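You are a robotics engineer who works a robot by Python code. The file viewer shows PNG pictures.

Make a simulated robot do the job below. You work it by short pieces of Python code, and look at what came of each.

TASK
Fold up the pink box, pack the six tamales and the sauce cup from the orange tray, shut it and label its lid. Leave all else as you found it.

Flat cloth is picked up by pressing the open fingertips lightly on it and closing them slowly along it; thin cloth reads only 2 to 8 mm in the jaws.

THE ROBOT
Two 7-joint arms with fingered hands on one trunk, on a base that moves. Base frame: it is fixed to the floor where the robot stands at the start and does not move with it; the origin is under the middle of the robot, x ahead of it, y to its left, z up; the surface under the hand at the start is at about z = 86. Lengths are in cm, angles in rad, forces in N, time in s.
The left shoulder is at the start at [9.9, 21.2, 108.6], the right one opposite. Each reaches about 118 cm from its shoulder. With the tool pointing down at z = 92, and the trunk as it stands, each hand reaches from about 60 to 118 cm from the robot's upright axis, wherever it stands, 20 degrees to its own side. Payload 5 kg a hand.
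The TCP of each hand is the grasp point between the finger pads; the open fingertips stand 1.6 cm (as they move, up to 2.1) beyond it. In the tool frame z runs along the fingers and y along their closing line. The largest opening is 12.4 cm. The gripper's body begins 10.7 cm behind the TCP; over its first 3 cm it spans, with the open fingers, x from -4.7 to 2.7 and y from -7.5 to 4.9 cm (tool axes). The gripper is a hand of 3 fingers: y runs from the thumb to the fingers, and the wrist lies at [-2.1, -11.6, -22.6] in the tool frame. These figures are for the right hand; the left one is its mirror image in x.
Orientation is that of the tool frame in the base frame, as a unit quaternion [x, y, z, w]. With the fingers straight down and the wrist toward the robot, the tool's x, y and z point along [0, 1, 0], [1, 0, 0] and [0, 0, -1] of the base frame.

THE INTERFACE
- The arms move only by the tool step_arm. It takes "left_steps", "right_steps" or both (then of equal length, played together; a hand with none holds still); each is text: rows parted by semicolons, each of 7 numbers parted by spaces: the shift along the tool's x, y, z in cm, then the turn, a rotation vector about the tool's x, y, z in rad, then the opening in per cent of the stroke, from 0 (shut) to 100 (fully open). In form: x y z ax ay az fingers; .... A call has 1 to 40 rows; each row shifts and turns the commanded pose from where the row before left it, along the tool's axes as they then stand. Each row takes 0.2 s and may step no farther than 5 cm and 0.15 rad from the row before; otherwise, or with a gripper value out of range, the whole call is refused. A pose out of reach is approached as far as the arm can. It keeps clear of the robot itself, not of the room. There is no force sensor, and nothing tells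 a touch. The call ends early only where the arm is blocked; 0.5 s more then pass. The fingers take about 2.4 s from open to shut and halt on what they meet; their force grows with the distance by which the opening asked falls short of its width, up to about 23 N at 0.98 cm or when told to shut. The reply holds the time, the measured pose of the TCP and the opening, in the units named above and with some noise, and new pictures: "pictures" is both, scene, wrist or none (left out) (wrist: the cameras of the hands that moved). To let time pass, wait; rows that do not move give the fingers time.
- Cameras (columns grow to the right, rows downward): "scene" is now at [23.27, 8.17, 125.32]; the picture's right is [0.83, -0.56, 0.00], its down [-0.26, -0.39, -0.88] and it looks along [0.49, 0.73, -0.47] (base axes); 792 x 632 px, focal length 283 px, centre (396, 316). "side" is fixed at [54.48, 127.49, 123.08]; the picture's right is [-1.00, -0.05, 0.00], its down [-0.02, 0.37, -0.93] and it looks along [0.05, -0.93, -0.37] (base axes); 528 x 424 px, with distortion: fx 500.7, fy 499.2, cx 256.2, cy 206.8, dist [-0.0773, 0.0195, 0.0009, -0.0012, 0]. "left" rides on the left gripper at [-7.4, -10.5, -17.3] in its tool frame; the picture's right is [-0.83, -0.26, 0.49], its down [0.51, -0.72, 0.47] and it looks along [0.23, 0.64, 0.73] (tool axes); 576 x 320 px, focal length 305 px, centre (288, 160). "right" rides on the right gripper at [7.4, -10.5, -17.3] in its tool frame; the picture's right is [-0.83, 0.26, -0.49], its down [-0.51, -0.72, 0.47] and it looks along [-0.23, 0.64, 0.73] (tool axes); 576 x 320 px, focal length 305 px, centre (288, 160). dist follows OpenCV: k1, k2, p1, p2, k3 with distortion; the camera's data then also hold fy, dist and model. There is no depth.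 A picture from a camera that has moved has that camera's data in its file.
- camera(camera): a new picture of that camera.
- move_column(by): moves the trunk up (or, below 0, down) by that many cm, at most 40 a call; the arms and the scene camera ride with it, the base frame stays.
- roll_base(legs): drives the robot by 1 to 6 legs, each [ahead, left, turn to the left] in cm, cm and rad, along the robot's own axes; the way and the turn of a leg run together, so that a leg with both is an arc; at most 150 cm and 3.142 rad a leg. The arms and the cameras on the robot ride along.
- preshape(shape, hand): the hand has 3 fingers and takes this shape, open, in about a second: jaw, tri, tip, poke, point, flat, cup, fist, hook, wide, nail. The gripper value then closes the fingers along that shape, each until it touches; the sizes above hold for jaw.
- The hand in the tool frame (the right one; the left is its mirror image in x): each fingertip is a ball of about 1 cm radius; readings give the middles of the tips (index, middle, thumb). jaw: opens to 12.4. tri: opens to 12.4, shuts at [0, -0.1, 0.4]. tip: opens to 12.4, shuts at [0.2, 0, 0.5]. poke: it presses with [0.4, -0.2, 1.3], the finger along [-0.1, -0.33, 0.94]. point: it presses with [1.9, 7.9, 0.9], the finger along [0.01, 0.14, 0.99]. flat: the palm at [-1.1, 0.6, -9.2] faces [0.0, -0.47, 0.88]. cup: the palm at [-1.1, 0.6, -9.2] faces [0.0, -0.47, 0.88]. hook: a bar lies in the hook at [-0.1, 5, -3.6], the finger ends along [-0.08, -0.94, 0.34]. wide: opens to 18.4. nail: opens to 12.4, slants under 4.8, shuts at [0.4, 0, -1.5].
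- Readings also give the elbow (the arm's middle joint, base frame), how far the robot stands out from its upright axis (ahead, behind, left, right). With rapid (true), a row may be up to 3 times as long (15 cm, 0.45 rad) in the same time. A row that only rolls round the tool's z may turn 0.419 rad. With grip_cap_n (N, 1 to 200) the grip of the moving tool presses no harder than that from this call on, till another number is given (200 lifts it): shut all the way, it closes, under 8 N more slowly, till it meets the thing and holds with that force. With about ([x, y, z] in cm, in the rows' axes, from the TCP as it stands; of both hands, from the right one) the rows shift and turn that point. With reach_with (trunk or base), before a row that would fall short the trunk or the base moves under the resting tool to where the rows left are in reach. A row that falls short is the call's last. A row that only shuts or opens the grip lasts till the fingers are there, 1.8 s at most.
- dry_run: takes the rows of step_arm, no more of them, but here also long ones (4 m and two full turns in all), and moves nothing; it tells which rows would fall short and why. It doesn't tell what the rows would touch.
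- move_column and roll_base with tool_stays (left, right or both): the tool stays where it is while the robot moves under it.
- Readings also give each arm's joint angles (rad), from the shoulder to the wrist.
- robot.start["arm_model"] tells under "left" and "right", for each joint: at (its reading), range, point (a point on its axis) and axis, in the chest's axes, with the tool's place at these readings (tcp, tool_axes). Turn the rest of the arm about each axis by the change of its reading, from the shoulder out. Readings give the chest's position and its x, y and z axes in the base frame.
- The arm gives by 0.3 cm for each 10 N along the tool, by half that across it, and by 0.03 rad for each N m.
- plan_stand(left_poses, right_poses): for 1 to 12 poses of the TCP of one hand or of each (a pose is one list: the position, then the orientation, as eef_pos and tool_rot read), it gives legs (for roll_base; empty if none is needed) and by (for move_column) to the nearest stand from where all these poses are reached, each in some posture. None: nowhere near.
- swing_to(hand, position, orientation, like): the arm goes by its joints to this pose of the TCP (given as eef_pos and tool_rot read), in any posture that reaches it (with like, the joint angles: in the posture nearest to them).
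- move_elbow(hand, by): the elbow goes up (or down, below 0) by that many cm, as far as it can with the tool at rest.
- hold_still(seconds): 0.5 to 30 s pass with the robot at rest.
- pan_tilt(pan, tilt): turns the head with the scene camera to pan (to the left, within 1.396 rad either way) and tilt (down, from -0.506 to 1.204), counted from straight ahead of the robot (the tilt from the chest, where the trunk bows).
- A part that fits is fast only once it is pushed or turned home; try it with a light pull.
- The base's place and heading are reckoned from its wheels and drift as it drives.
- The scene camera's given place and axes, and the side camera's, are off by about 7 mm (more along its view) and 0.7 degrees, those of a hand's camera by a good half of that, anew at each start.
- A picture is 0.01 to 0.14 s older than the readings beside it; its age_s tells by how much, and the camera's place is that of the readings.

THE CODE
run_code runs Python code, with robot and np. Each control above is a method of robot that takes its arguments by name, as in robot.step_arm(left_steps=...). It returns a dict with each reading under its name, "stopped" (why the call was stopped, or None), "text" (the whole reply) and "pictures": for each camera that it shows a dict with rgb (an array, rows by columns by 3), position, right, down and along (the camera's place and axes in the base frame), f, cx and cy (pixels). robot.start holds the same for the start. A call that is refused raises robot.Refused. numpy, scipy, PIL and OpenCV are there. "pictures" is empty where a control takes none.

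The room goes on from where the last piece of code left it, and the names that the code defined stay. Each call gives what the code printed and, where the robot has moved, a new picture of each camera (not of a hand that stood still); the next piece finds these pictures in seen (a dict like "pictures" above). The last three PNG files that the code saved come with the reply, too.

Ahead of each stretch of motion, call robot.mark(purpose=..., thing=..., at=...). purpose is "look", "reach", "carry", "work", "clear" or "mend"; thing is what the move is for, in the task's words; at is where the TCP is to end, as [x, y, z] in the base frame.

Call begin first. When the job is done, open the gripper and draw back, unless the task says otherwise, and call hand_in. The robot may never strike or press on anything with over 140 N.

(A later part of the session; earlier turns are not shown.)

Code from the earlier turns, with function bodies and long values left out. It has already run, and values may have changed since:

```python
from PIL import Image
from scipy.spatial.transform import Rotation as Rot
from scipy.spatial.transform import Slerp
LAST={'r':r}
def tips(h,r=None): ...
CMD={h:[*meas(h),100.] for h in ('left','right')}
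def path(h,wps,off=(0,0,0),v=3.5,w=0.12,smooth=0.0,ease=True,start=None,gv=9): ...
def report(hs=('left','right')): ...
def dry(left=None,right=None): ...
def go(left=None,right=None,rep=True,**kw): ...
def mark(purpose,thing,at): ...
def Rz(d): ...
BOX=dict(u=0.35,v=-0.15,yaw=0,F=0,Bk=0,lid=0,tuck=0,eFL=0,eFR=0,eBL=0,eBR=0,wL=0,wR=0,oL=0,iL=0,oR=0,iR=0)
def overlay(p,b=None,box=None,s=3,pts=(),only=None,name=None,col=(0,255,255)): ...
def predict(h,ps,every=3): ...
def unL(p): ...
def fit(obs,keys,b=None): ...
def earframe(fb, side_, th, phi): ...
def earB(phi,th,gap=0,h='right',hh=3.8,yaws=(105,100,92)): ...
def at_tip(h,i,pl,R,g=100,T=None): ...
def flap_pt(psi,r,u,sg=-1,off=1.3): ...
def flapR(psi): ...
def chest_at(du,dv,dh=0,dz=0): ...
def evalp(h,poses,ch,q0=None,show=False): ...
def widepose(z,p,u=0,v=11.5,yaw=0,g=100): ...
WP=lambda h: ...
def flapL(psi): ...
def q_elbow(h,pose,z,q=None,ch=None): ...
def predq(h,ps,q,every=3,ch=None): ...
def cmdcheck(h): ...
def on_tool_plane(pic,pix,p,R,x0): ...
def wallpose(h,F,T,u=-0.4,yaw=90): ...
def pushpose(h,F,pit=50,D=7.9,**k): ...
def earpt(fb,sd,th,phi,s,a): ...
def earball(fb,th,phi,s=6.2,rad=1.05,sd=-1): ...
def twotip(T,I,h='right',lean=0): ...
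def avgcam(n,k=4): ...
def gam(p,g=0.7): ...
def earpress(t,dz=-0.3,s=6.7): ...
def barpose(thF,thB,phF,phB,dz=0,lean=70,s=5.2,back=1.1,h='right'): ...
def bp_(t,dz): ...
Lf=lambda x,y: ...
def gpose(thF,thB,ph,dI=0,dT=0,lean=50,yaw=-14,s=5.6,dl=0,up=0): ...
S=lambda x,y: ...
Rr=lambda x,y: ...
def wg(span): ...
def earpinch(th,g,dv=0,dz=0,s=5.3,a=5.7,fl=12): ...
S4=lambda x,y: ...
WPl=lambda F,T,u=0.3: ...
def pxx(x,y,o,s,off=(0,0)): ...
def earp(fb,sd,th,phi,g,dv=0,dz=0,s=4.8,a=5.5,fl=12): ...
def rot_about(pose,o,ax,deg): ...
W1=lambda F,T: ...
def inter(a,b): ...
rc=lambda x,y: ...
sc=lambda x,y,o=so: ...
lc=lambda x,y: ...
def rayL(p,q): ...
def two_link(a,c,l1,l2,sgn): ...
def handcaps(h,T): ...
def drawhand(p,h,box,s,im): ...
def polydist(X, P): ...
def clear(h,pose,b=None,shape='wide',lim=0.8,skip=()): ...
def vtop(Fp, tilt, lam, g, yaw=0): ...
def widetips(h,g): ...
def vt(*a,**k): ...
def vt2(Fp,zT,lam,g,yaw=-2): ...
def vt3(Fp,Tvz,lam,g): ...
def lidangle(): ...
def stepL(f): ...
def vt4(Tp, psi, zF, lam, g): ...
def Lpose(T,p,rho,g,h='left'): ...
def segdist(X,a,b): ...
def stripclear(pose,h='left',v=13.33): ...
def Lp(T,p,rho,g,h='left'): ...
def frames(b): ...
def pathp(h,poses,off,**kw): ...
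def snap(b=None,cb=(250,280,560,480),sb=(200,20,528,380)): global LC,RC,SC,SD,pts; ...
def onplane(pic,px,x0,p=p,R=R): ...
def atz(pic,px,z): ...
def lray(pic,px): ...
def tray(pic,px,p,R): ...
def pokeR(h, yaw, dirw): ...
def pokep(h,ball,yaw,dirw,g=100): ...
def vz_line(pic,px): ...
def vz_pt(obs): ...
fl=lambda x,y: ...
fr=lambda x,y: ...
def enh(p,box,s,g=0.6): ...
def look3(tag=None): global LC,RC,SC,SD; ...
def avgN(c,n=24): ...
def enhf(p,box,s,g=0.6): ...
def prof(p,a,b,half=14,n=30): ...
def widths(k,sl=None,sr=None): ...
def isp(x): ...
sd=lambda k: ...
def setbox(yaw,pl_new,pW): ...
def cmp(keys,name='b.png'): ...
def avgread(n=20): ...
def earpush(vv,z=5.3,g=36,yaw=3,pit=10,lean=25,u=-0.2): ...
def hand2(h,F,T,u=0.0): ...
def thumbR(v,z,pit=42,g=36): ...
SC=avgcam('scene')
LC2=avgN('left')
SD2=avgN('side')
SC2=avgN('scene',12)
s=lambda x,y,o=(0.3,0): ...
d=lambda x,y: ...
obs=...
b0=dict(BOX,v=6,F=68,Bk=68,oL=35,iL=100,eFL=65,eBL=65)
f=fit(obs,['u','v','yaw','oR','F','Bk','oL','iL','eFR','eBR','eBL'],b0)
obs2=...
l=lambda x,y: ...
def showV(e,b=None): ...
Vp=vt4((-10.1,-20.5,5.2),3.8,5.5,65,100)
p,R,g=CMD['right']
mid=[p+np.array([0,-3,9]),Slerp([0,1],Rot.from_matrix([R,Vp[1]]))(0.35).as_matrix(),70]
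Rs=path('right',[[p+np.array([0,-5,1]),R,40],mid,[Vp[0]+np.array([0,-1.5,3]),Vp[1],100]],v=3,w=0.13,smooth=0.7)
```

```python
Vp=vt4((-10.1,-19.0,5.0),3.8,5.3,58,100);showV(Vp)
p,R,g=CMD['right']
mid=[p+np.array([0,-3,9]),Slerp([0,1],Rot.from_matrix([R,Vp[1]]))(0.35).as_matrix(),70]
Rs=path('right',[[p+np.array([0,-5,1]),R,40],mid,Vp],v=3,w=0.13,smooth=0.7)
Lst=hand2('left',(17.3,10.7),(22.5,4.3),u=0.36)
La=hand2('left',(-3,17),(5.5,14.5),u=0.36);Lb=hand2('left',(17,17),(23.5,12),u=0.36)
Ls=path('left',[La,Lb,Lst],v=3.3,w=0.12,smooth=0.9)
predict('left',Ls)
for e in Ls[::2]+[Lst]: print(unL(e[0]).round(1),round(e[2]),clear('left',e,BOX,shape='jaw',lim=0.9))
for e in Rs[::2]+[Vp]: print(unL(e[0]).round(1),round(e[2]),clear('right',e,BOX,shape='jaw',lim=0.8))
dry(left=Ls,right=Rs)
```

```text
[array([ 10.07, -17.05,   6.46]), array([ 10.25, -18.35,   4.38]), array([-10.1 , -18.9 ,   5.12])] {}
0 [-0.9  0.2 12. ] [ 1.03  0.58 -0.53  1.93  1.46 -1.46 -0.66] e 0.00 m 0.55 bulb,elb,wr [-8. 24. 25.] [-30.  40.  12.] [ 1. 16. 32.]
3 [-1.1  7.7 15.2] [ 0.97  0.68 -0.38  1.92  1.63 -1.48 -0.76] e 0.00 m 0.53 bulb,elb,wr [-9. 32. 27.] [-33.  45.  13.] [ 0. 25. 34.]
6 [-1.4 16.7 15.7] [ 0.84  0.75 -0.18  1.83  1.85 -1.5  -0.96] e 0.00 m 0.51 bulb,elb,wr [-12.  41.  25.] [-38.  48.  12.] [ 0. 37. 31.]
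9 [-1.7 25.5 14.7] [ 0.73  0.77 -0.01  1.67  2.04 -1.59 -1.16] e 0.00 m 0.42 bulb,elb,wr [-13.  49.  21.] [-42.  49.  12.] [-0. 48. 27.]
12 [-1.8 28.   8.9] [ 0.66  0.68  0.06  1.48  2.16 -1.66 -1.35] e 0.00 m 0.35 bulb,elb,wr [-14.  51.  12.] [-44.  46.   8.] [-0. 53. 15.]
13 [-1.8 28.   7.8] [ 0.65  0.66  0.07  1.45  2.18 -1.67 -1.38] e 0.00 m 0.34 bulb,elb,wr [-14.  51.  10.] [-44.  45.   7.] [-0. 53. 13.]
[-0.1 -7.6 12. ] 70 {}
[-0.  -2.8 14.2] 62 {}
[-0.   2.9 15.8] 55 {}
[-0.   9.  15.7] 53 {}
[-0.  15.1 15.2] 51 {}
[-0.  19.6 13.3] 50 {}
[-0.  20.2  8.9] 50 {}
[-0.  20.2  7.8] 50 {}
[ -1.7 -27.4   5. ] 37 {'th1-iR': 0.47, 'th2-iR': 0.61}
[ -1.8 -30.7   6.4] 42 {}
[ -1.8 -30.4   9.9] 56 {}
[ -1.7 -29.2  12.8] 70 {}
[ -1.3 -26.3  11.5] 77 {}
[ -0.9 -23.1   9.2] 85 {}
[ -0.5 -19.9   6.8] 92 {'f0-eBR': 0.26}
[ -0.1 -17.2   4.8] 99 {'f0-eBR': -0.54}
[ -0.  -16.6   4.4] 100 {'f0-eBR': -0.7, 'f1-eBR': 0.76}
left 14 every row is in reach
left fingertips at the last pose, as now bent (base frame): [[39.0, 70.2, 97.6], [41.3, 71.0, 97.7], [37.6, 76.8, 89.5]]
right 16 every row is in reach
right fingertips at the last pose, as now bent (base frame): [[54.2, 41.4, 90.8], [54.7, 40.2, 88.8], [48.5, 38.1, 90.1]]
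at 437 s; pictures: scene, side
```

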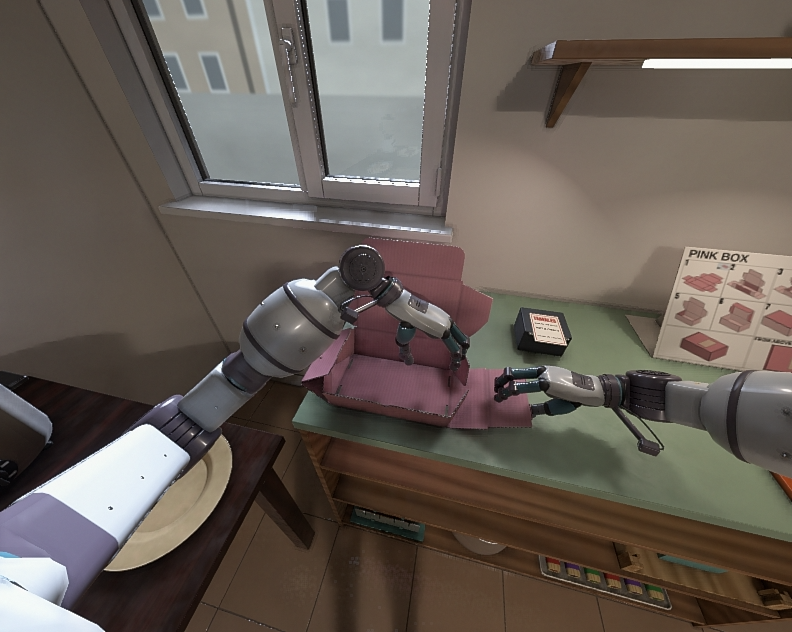

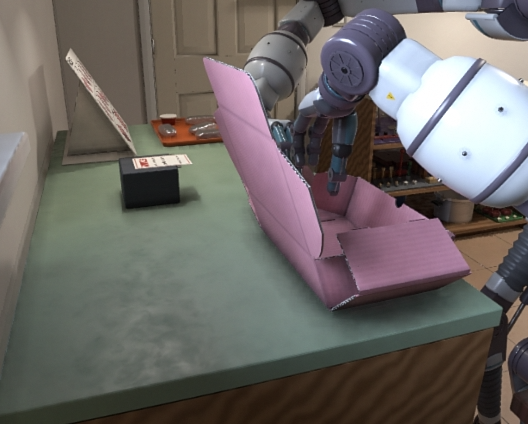

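```python
Vp=vt4((-10.1,-24.5,8.3),3.8,8.6,58,100)
Rs=path('right',[[p+np.array([0,-5,1]),R,40],mid,Vp],v=3,w=0.13,smooth=0.7)
print([clear('right',e,BOX,shape='jaw',lim=0.8) for e in Rs[-4:]])
mark('mend','left side flap and walls of the pink box',Lst[0])
go(left=Ls,right=Rs)
LAST['r']=robot.preshape(shape='wide',hand='right');CMD['right'][2]=100
snap(dict(BOX),cb=(270,300,560,470))
```

```text
[{}, {}, {}, {}]
left tcp [-1.51 27.96  7.86] err [ 0.27 -0.    0.04] rot err [-0.05 -0.09 -0.08] w 6.17 elbow [-43.  46.   7.] q [ 0.66  0.67  0.06  1.45  2.19 -1.67 -1.38]
   tips [[-2.14, 25.03, 10.59], [0.1, 25.0, 10.73], [-1.62, 30.22, 4.29]]
right tcp [ -0.38 -14.54   7.54] err [ 0.01 -0.19 -0.19] rot err [-0.16  0.08 -0.03] w 11.09 elbow [-36. -68.  32.] q [ 1.49  1.14 -1.58  2.05  0.87 -0.13  1.5 ]
   tips [[5.85, -12.99, 8.26], [6.26, -14.34, 6.05], [-6.91, -14.86, 7.08]]
R tips local [array([ 10.04, -22.75,   9.56]), array([  9.85, -23.72,   7.41]), array([-10.14, -24.5 ,   8.1 ])] [[0.87, 10.07, -1.85], [-1.45, 9.75, -1.53], [-0.04, -10.22, -1.77]]
L tips local [array([-0.47, 17.3 , 10.56]), array([ 1.77, 17.19, 10.68]), array([ 0.21, 22.49,  4.27])] [[-0.72, 3.95, 0.53], [1.52, 4.12, 0.53], [-0.05, -4.2, 0.49]]
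at 441 s; pictures: scene, right, left, side, a.png, b.png, c.png
```

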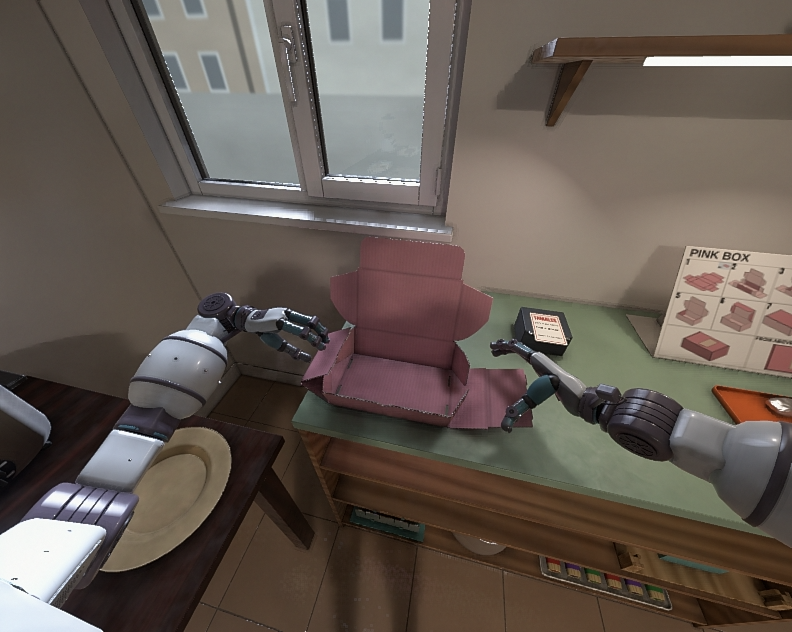

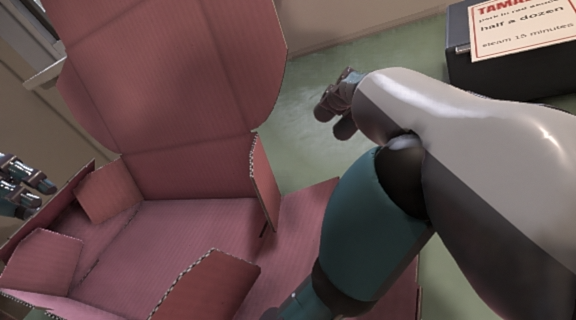

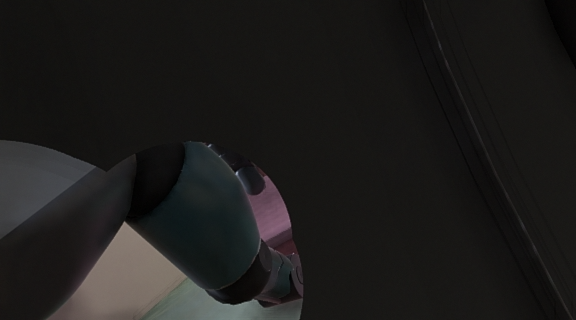

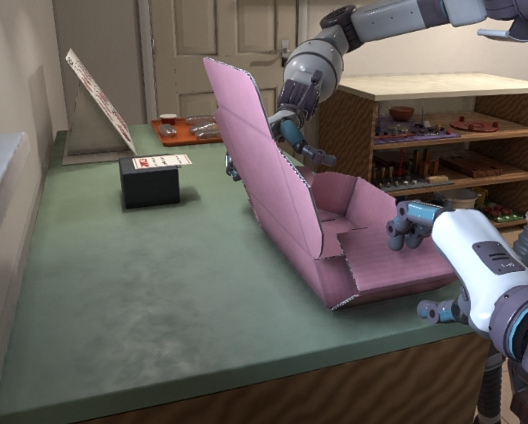

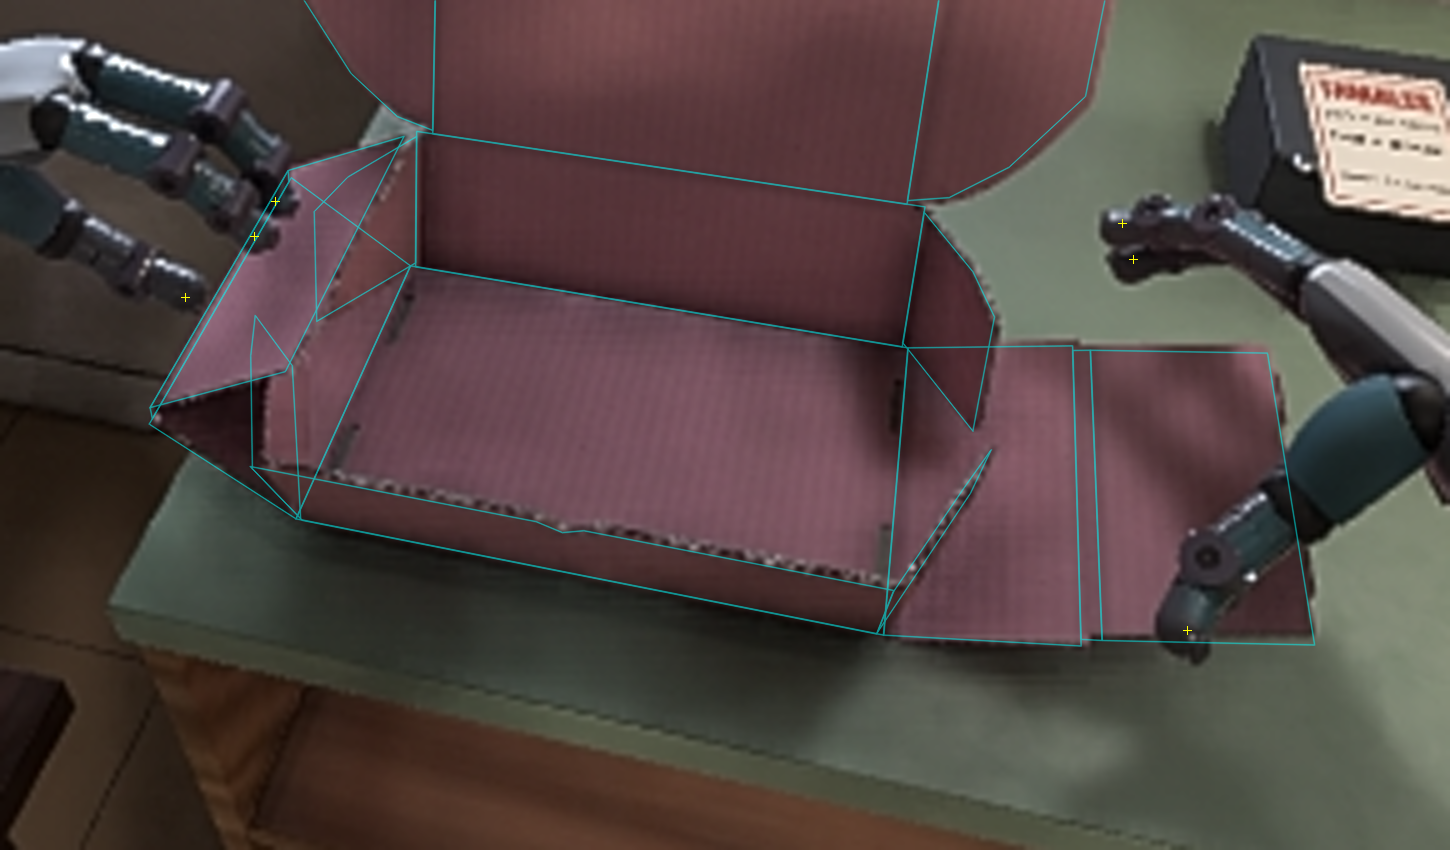

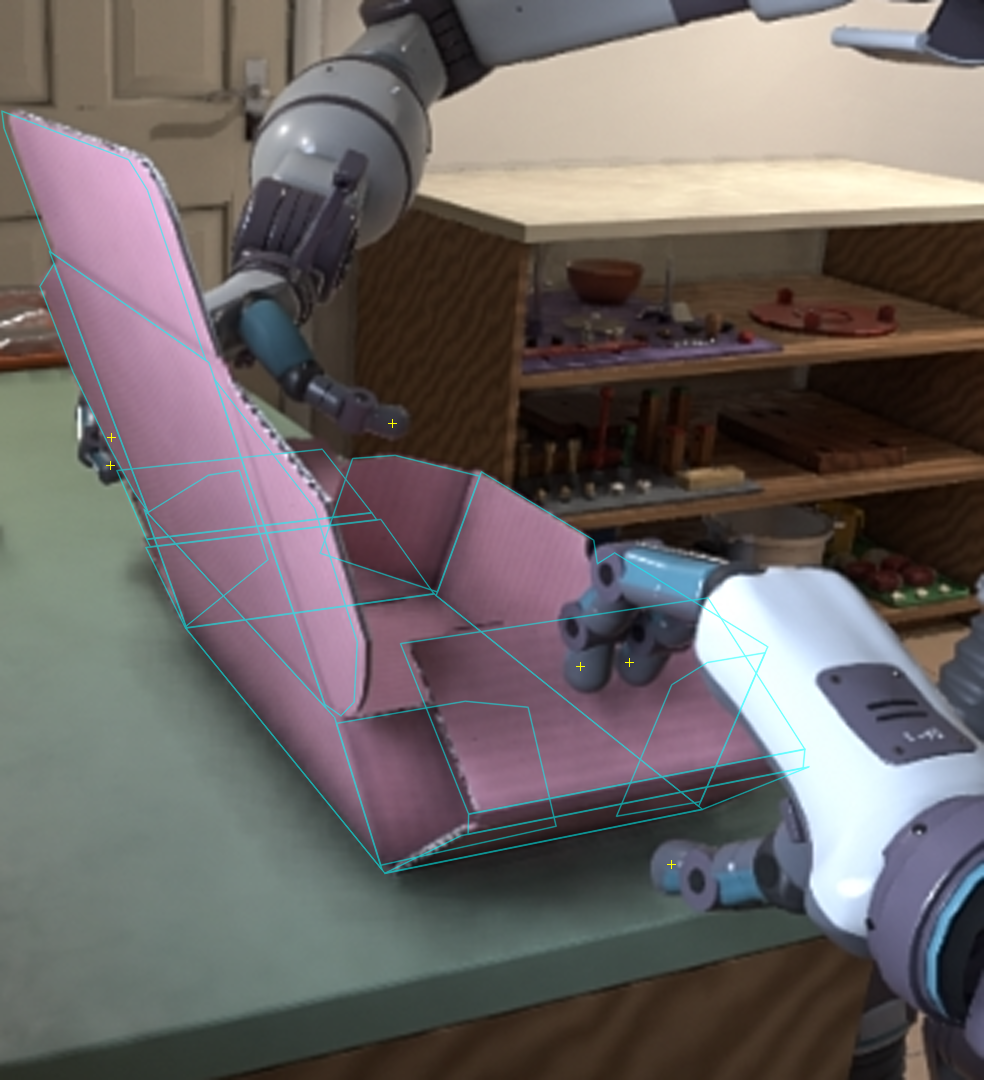

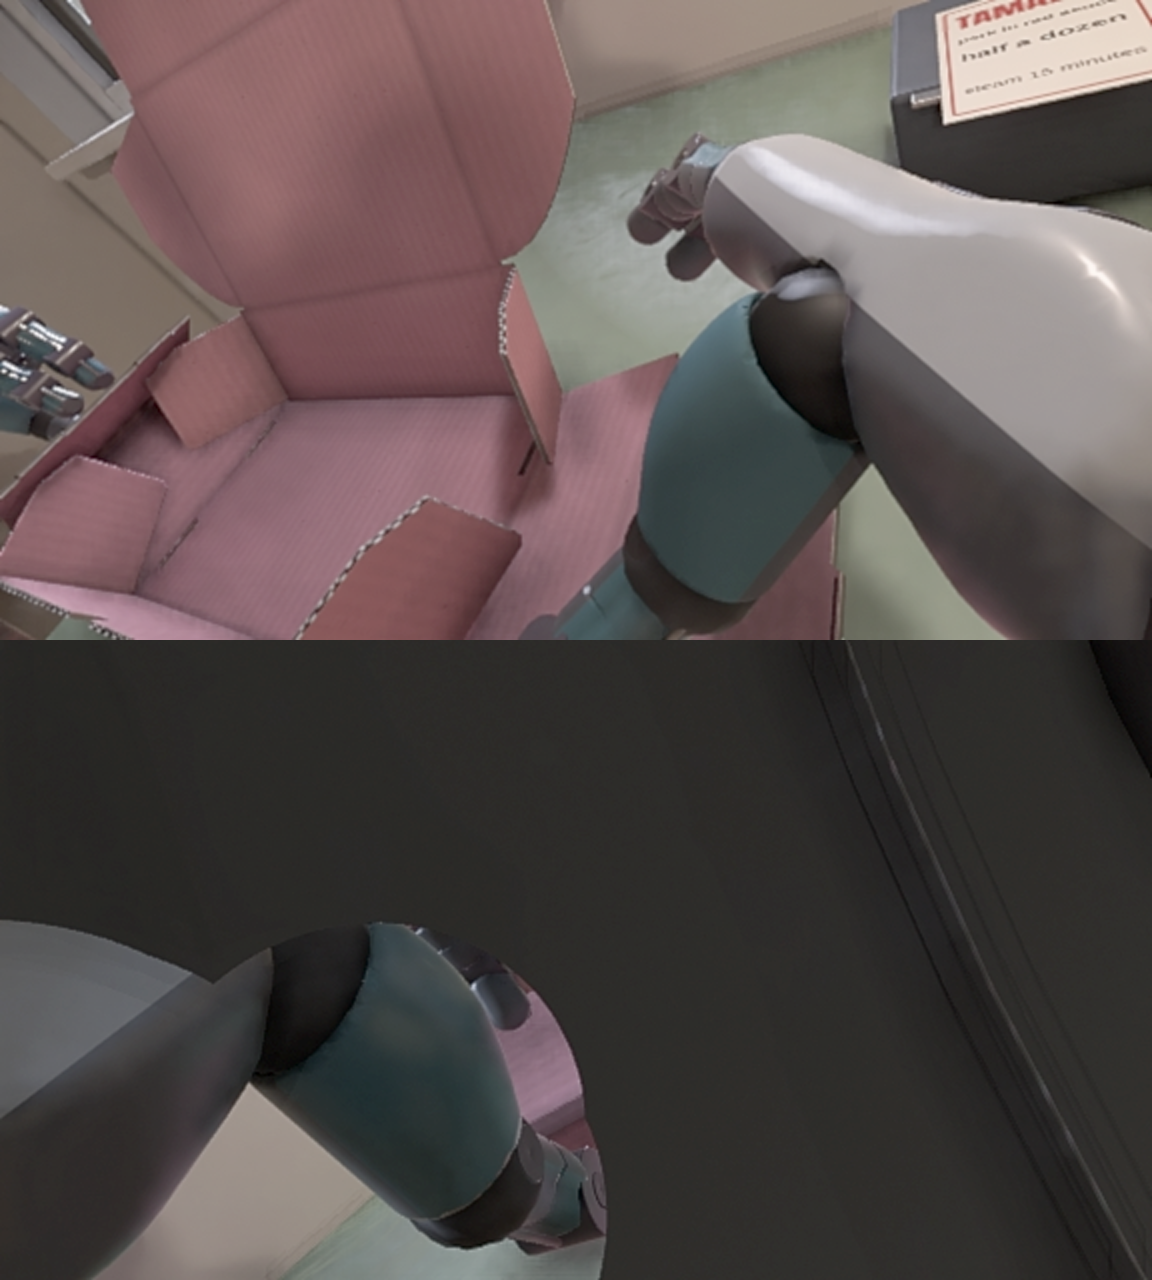

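```python
BOX['u']=-0.85
V0=vt4((-9.75,-18.0,3.6),1,3.9,58,100);V1=vt4((-9.75,-13.9,2.3),1,2.6,58,100);showV(V1)
Rs=path('right',[V0,V1],v=1.3,smooth=0.6)
L1=hand2('left',(13.4,11.2),(18.8,4.9),u=0.36)
Lw=path('left',[hand2('left',(16.3,10.8),(21.5,4.4),u=0.36)],v=0.15)
mark('work','front and back walls of the pink box',V1[0])
go(right=Rs,left=Lw,rep=False)
go(left=path('left',[L1],v=0.7));report(('right',))
def snapS(b=None,cb=(270,320,560,450)):
    snap(b or BOX,cb=cb,sb=(230,130,528,340))
snapS(dict(BOX,oL=55))
```

```text
[array([ 10.49, -12.94,   3.76]), array([ 10.61, -14.24,   1.68]), array([ -9.75, -13.8 ,   2.42])] {'f0-Bk': -0.1, 'f0-eBR': -0.02, 'th1-eFR': -0.43, 'th2-F': -0.36, 'th2-eFR': -0.42}
left tcp [-1.62 24.17  8.42] err [-0.22  0.02  0.04] rot err [-0.38  0.1  -0.02] w 6.29 elbow [-43.  45.   6.] q [ 0.66  0.64  0.03  1.52  2.15 -1.61 -1.33]
   tips [[-2.25, 21.05, 11.23], [0.11, 21.17, 11.23], [-1.73, 26.64, 4.88]]
right tcp [ 0.03 -4.42  1.66] err [ 0.05 -0.18 -0.07] rot err [-0.07  0.3   0.16] w 18.37 elbow [-35. -62.  18.] q [ 1.09  0.89 -1.21  2.    0.52 -0.35  1.65]
   tips [[10.31, -5.06, 3.64], [10.38, -6.17, 1.59], [-10.2, -6.65, 2.45]]
R tips local [array([ 10.73, -13.17,   3.64]), array([ 10.77, -14.29,   1.59]), array([ -9.82, -14.09,   2.45])] [[0.83, 10.28, -1.92], [-1.5, 10.24, -1.78], [0.0, -10.31, -1.99]]
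L tips local [array([-0.96, 13.34, 11.23]), array([ 1.4 , 13.38, 11.23]), array([-0.25, 18.91,  4.88])] [[-0.74, 4.14, 0.55], [1.62, 4.12, 0.51], [-0.02, -4.3, 0.4]]
at 446 s; pictures: scene, right, left, side, a.png, b.png, c.png
```

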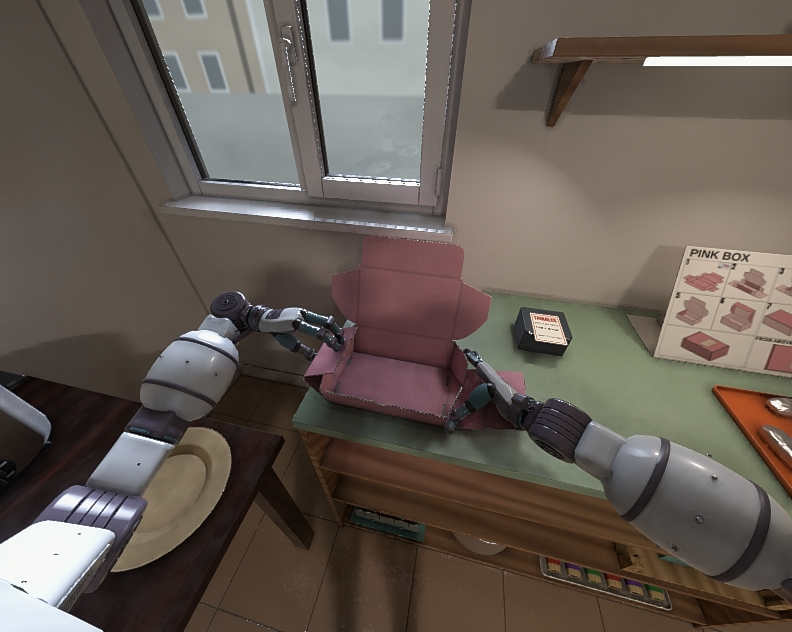

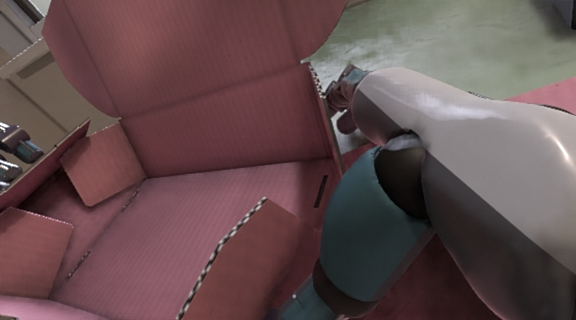

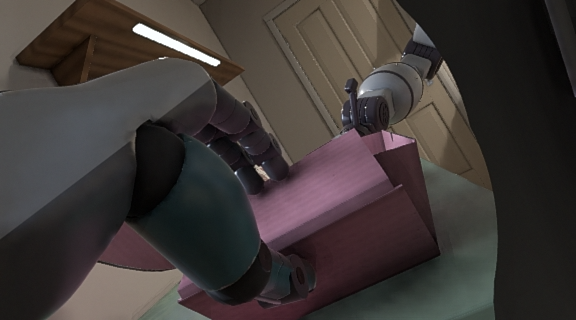

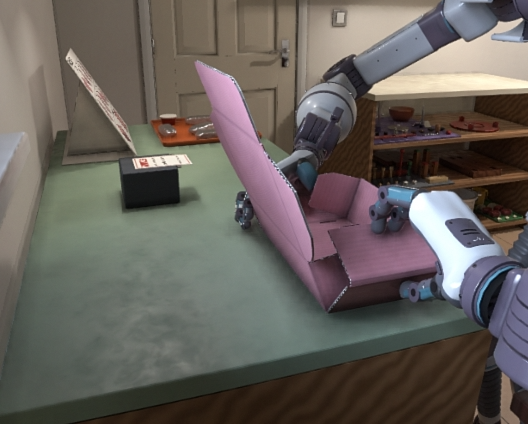

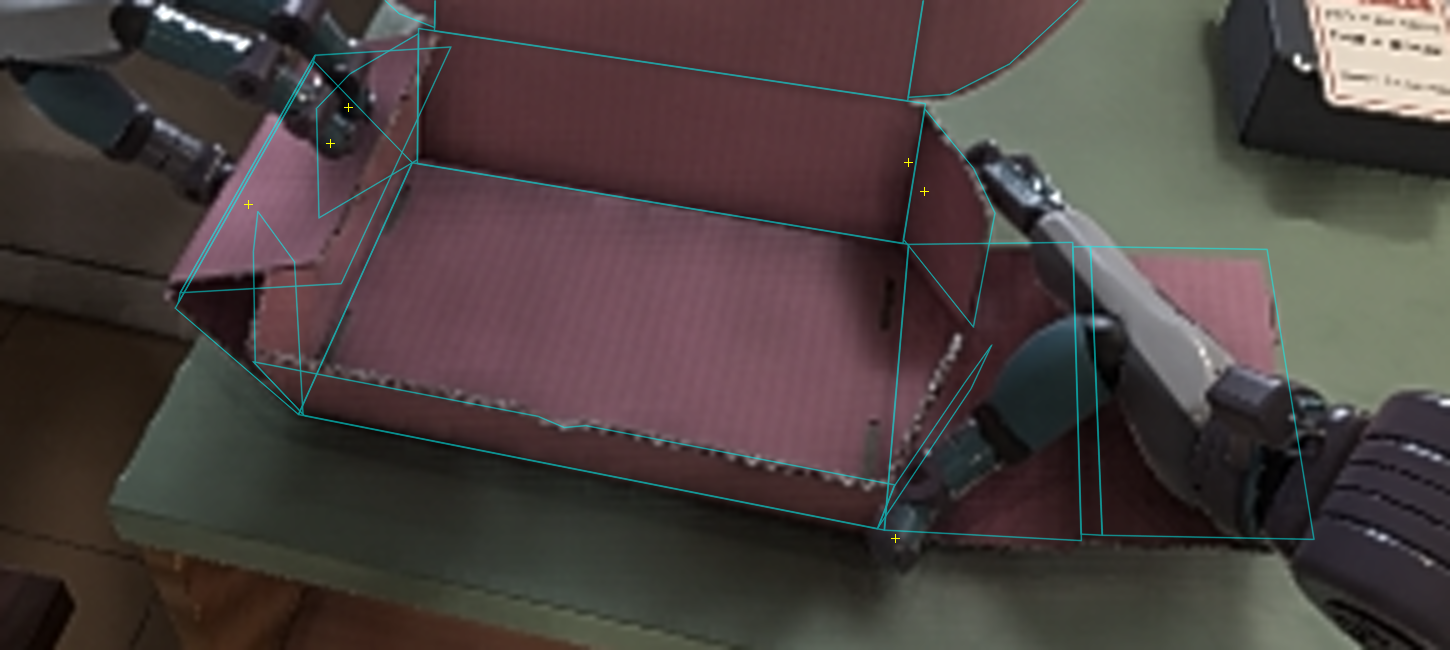

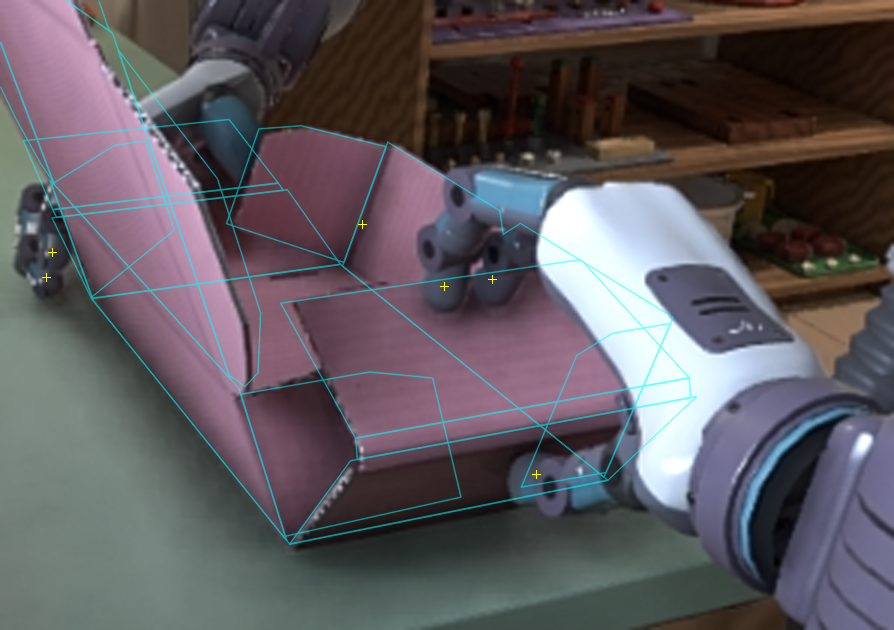

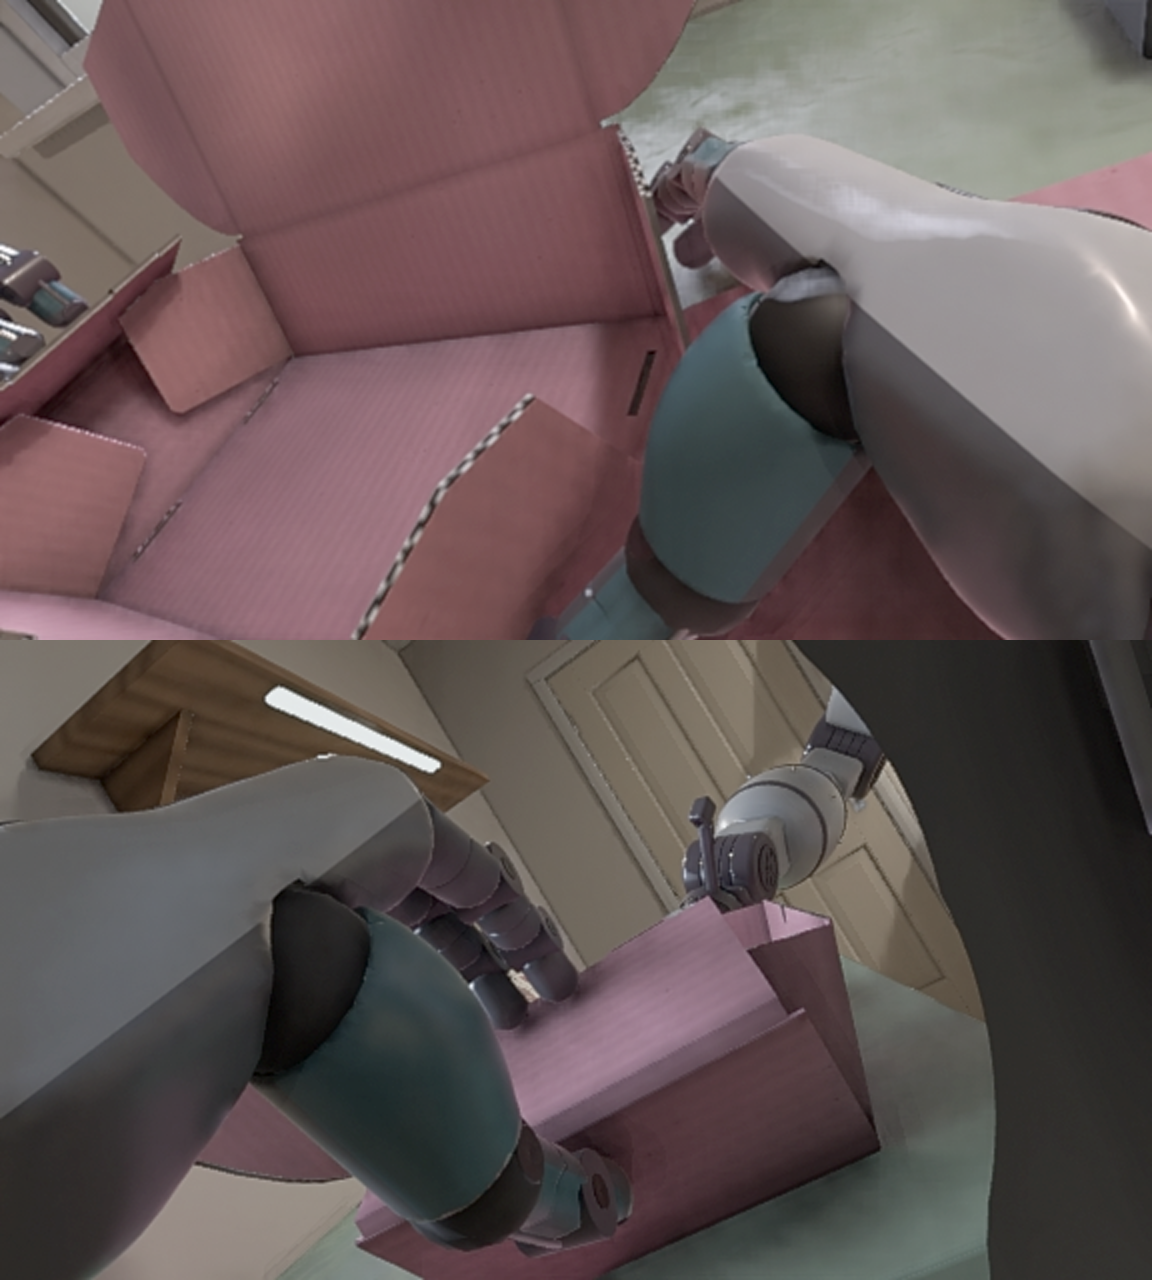

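```python
s=lambda x,y,o=(0.3,0):pxx(x,y,(270,320),5,o)
obs=[(SC,('F',(-8.3,13.45)),s(250,353,(1.5,0.3))),(SC,('F',(-8.3,-13.45)),s(880,490)),(SC,('Bk',(8.3,-13.45)),s(925,103)),(SC,('floor',(8.05,-13.3,0.15)),s(900,243)),(SC,('Bk',(8.3,13.45)),s(432,32,(1.3,0.3))),(SC,('floor',(-8.3,13.6,-0.1)),s(300,410,(1.5,0.3)))]
f=fit(obs,['u','v','yaw','F','Bk'],BOX)
BOX.update(u=f['u'],v=f['v'],yaw=f['yaw']);print([unL(t).round(2) for t in tips('right')],[unL(t).round(2) for t in tips('left')])
Tn=unL(CMD['right'][0]+CMD['right'][1]@widetips('right',100)[2]-np.array([0,0.1,0.12]));print(Tn)
```

```text
{'u': -0.8, 'v': 8.0, 'yaw': 0.5, 'F': 71.5, 'Bk': 71.4} res 1.6
[array([ 10.98, -13.2 ,   3.64]), array([ 11.04, -14.31,   1.59]), array([ -9.54, -14.61,   2.45])] [array([-1.35, 13.02, 11.23]), array([ 1.01, 13.12, 11.23]), array([-0.78, 18.6 ,  4.88])]
[ -9.48 -14.42   2.3 ]
at 446 s; pictures: none, as the robot has not moved
```

```python
SC2=avgN('scene',16);SD2=avgN('side',12);RC2=avgN('right',12)
b=dict(BOX,oL=53,iL=100,eFR=73)
a1=enhf(SC2,(425,395,475,440),18,g=0.5);a2=overlay(dict(SC2,rgb=gam(SC2,0.5)['rgb']),b,(425,395,475,440),18,pts=tips('right'))
Image.fromarray(np.hstack([a1,a2])).save('a.png')
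Image.fromarray(np.hstack([enhf(SD2,(225,175,285,240),12,g=0.7),overlay(SD2,b,(225,175,285,240),12,pts=tips('right'))])).save('b.png')
Image.fromarray(np.hstack([enhf(RC2,(290,50,380,180),7,g=0.7),overlay(gam(RC2,0.6),b,(290,50,380,180),7,pts=tips('right'))])).save('c.png')
```

```text
at 446 s; pictures: a.png, b.png, c.png
```

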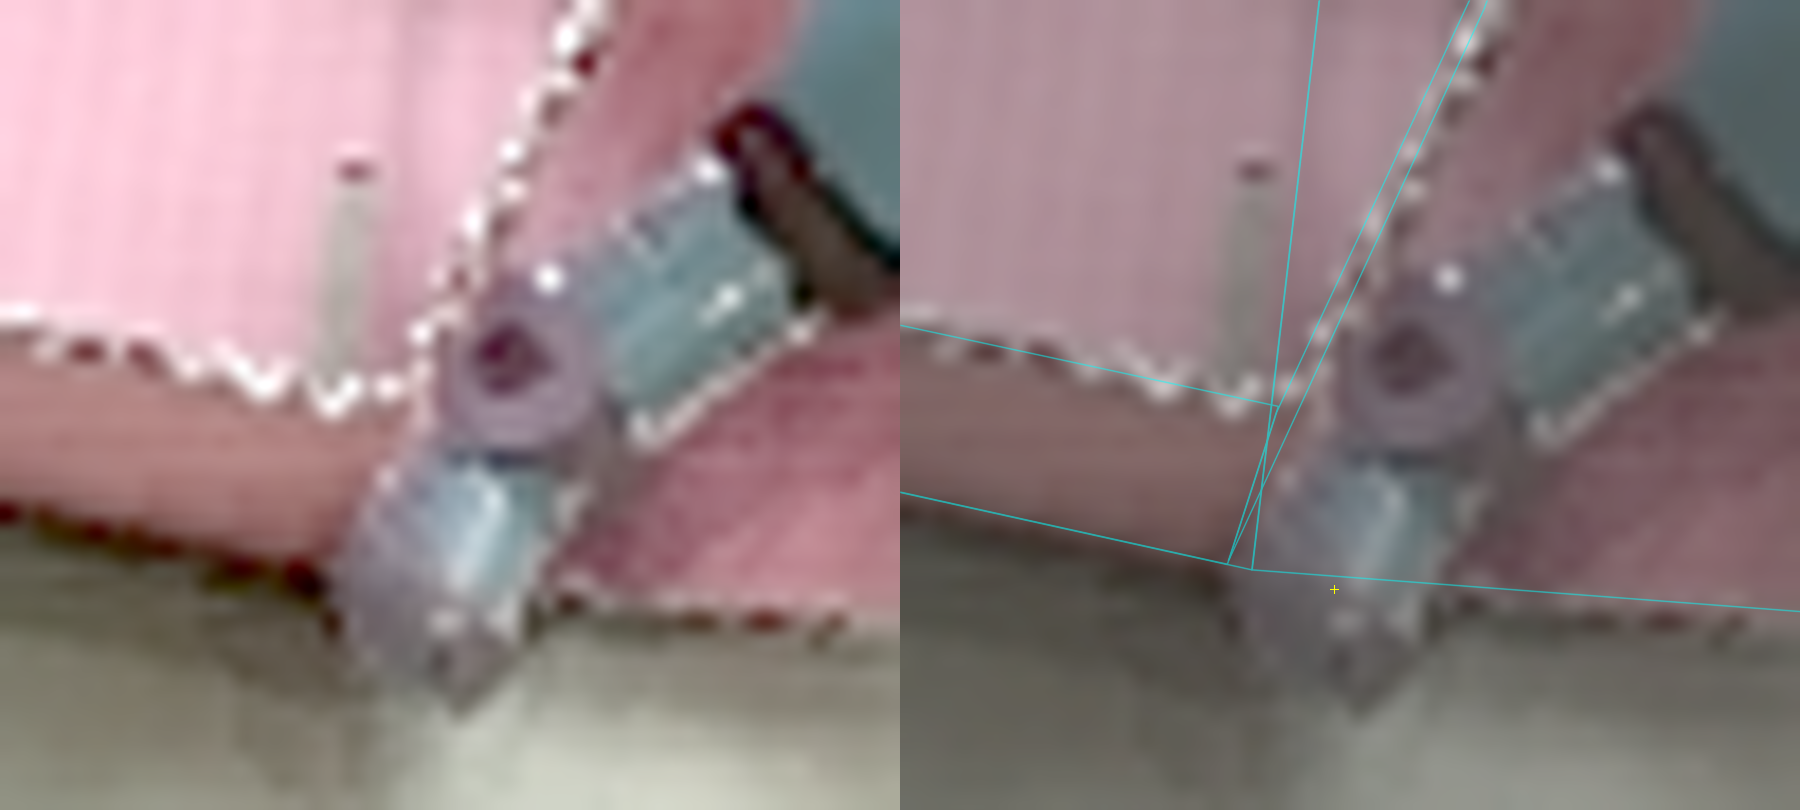

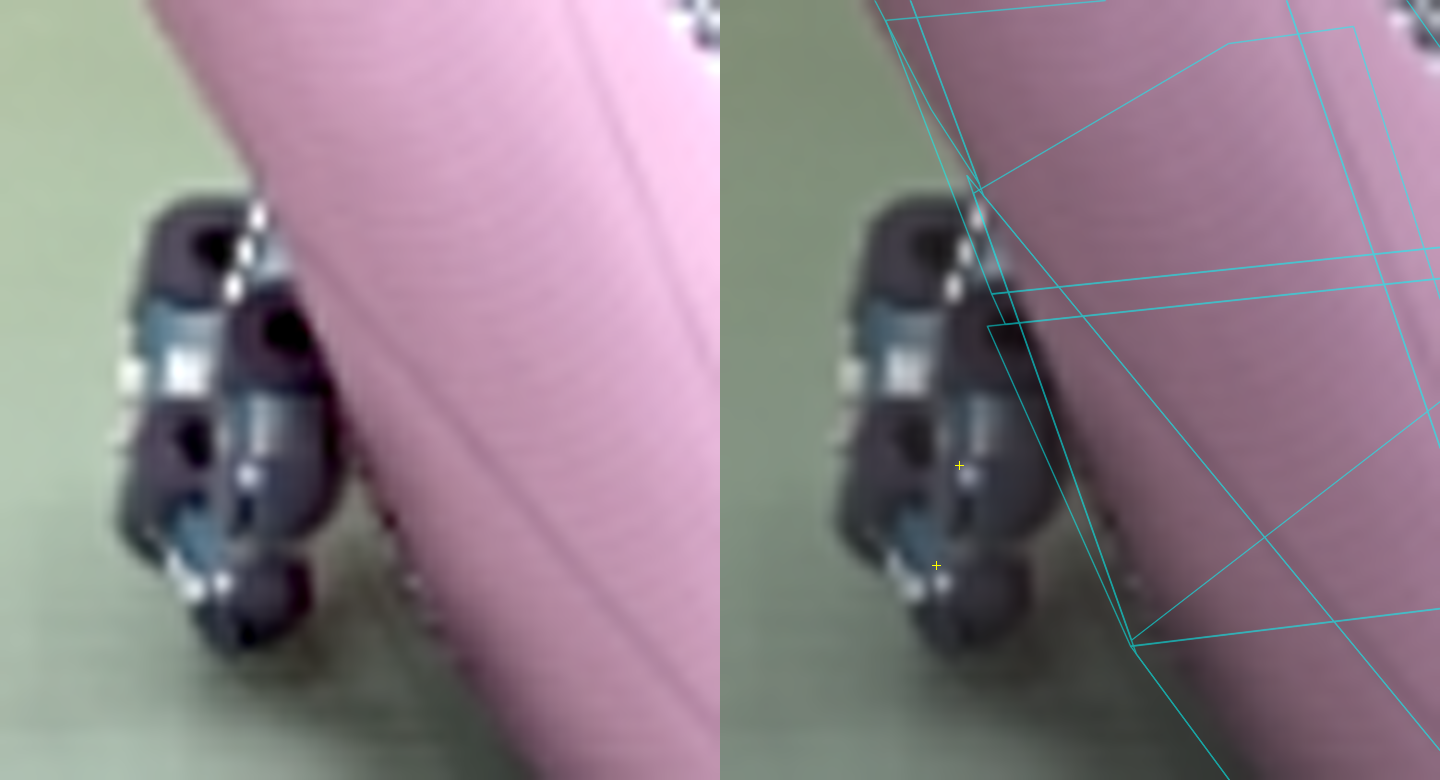

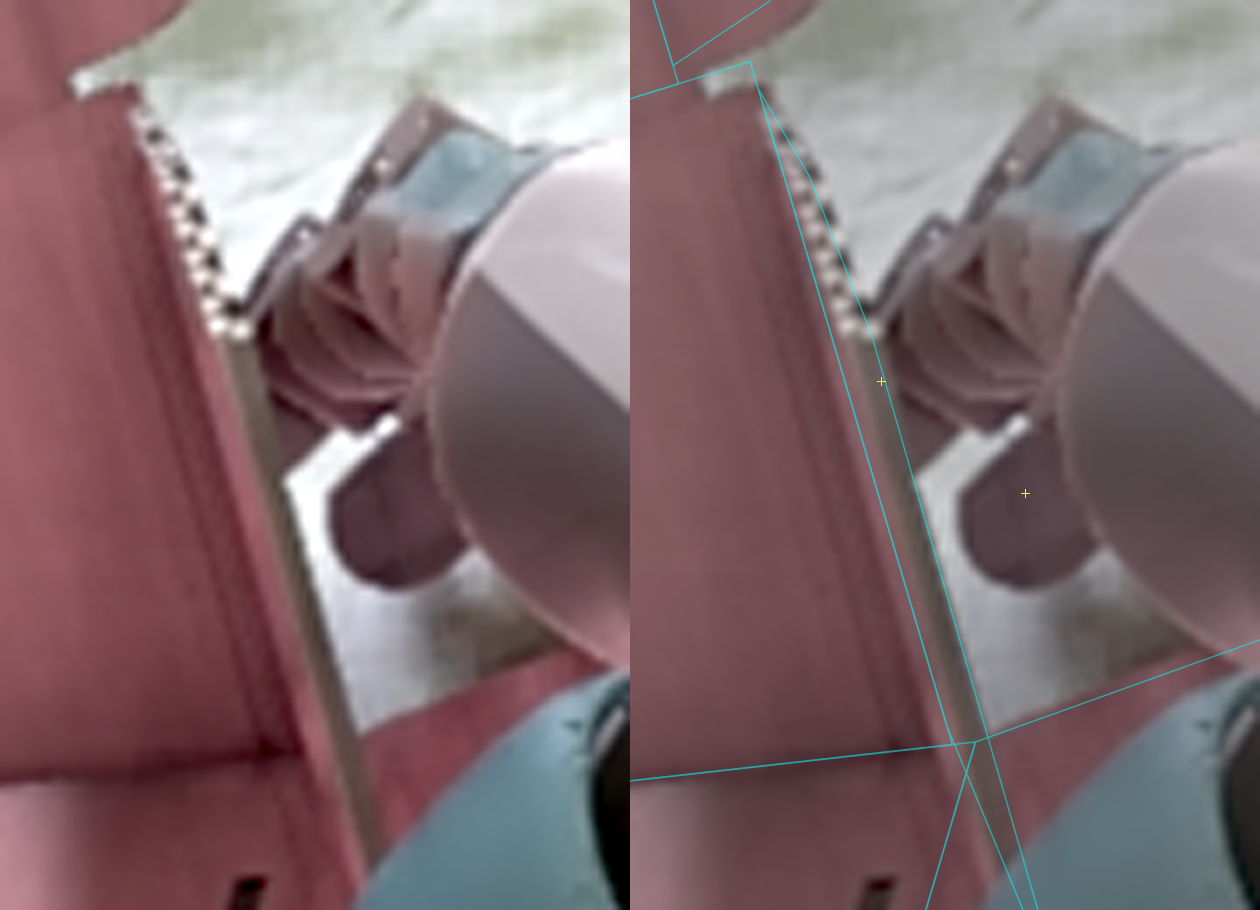

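```python
La=hand2('left',(10.6,11.9),(16.9,4.6),u=-0.4);Lb=hand2('left',(7.0,11.6),(15.6,1.9),u=-0.4)
Ls=path('left',[La,Lb],v=0.7,gv=6)
Va=vt4((-9.7,-13.7,2.3),5,2.7,58,100);showV(Va)
Rs=path('right',[Va],v=0.2,w=0.012)
print(len(Ls),len(Rs));predict('left',Ls,4)
mark('work','left side flap of the pink box',Lb[0])
go(left=Ls,right=Rs)
snapS(dict(BOX,oL=68,iL=100,eFR=78))
```

```text
[array([ 10.42, -11.33,   3.86]), array([ 10.64, -12.62,   1.78]), array([ -9.7 , -13.6 ,   2.42])] {'f0-eBR': -0.32, 'f0-Bk': -0.35, 'th0-eFR': 0.54, 'th1-F': 0.41, 'th1-eFR': -0.76, 'th2-F': -0.58, 'th2-eFR': -0.65, 'palm-eBR': 0.14}
10 9
0 [-1.4 23.9  8.4] [ 0.66  0.64  0.03  1.53  2.14 -1.6  -1.33] e 0.00 m 0.40 bulb,elb,wr [-14.  48.  11.] [-43.  44.   6.] [-0. 49. 14.]
4 [-1.7 21.7  8.3] [ 0.66  0.63  0.01  1.56  2.13 -1.59 -1.32] e 0.00 m 0.42 bulb,elb,wr [-13.  46.  11.] [-43.  44.   6.] [ 0. 46. 14.]
8 [-1.7 19.8  7.2] [ 0.66  0.61 -0.02  1.57  2.1  -1.57 -1.32] e 0.00 m 0.44 bulb,elb,wr [-13.  45.  10.] [-43.  43.   5.] [ 0. 44. 13.]
9 [-1.7 19.6  7.1] [ 0.66  0.61 -0.02  1.57  2.1  -1.56 -1.32] e 0.00 m 0.44 bulb,elb,wr [-13.  44.  10.] [-43.  43.   5.] [ 0. 44. 13.]
left tcp [-1.51 19.74  7.11] err [0.15 0.11 0.02] rot err [-0.13  0.27 -0.34] w 11.25 elbow [-43.  43.   6.] q [ 0.66  0.61 -0.02  1.56  2.1  -1.57 -1.32]
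   tips [[-2.33, 15.09, 11.53], [0.15, 15.08, 11.71], [-1.58, 24.12, 1.72]]
right tcp [-0.31 -3.36  1.57] err [ 0.05 -0.3  -0.21] rot err [ 0.12  0.16 -0.22] w 18.39 elbow [-34. -61.  18.] q [ 1.12  0.87 -1.25  1.99  0.56 -0.33  1.61]
   tips [[9.81, -3.6, 3.65], [10.11, -4.71, 1.57], [-10.65, -6.02, 2.3]]
R tips local [array([ 10.49, -11.74,   3.65]), array([ 10.78, -12.85,   1.57]), array([ -9.99, -13.97,   2.3 ])] [[0.87, 10.11, -1.92], [-1.5, 10.24, -1.78], [0.02, -10.52, -2.0]]
L tips local [array([-1.48,  7.06, 11.53]), array([ 1.  ,  7.03, 11.71]), array([-0.66, 16.08,  1.72])] [[-0.86, 6.39, 0.56], [1.62, 6.54, 0.45], [-0.04, -6.94, 0.29]]
at 449 s; pictures: scene, right, left, side, a.png, b.png, c.png
```

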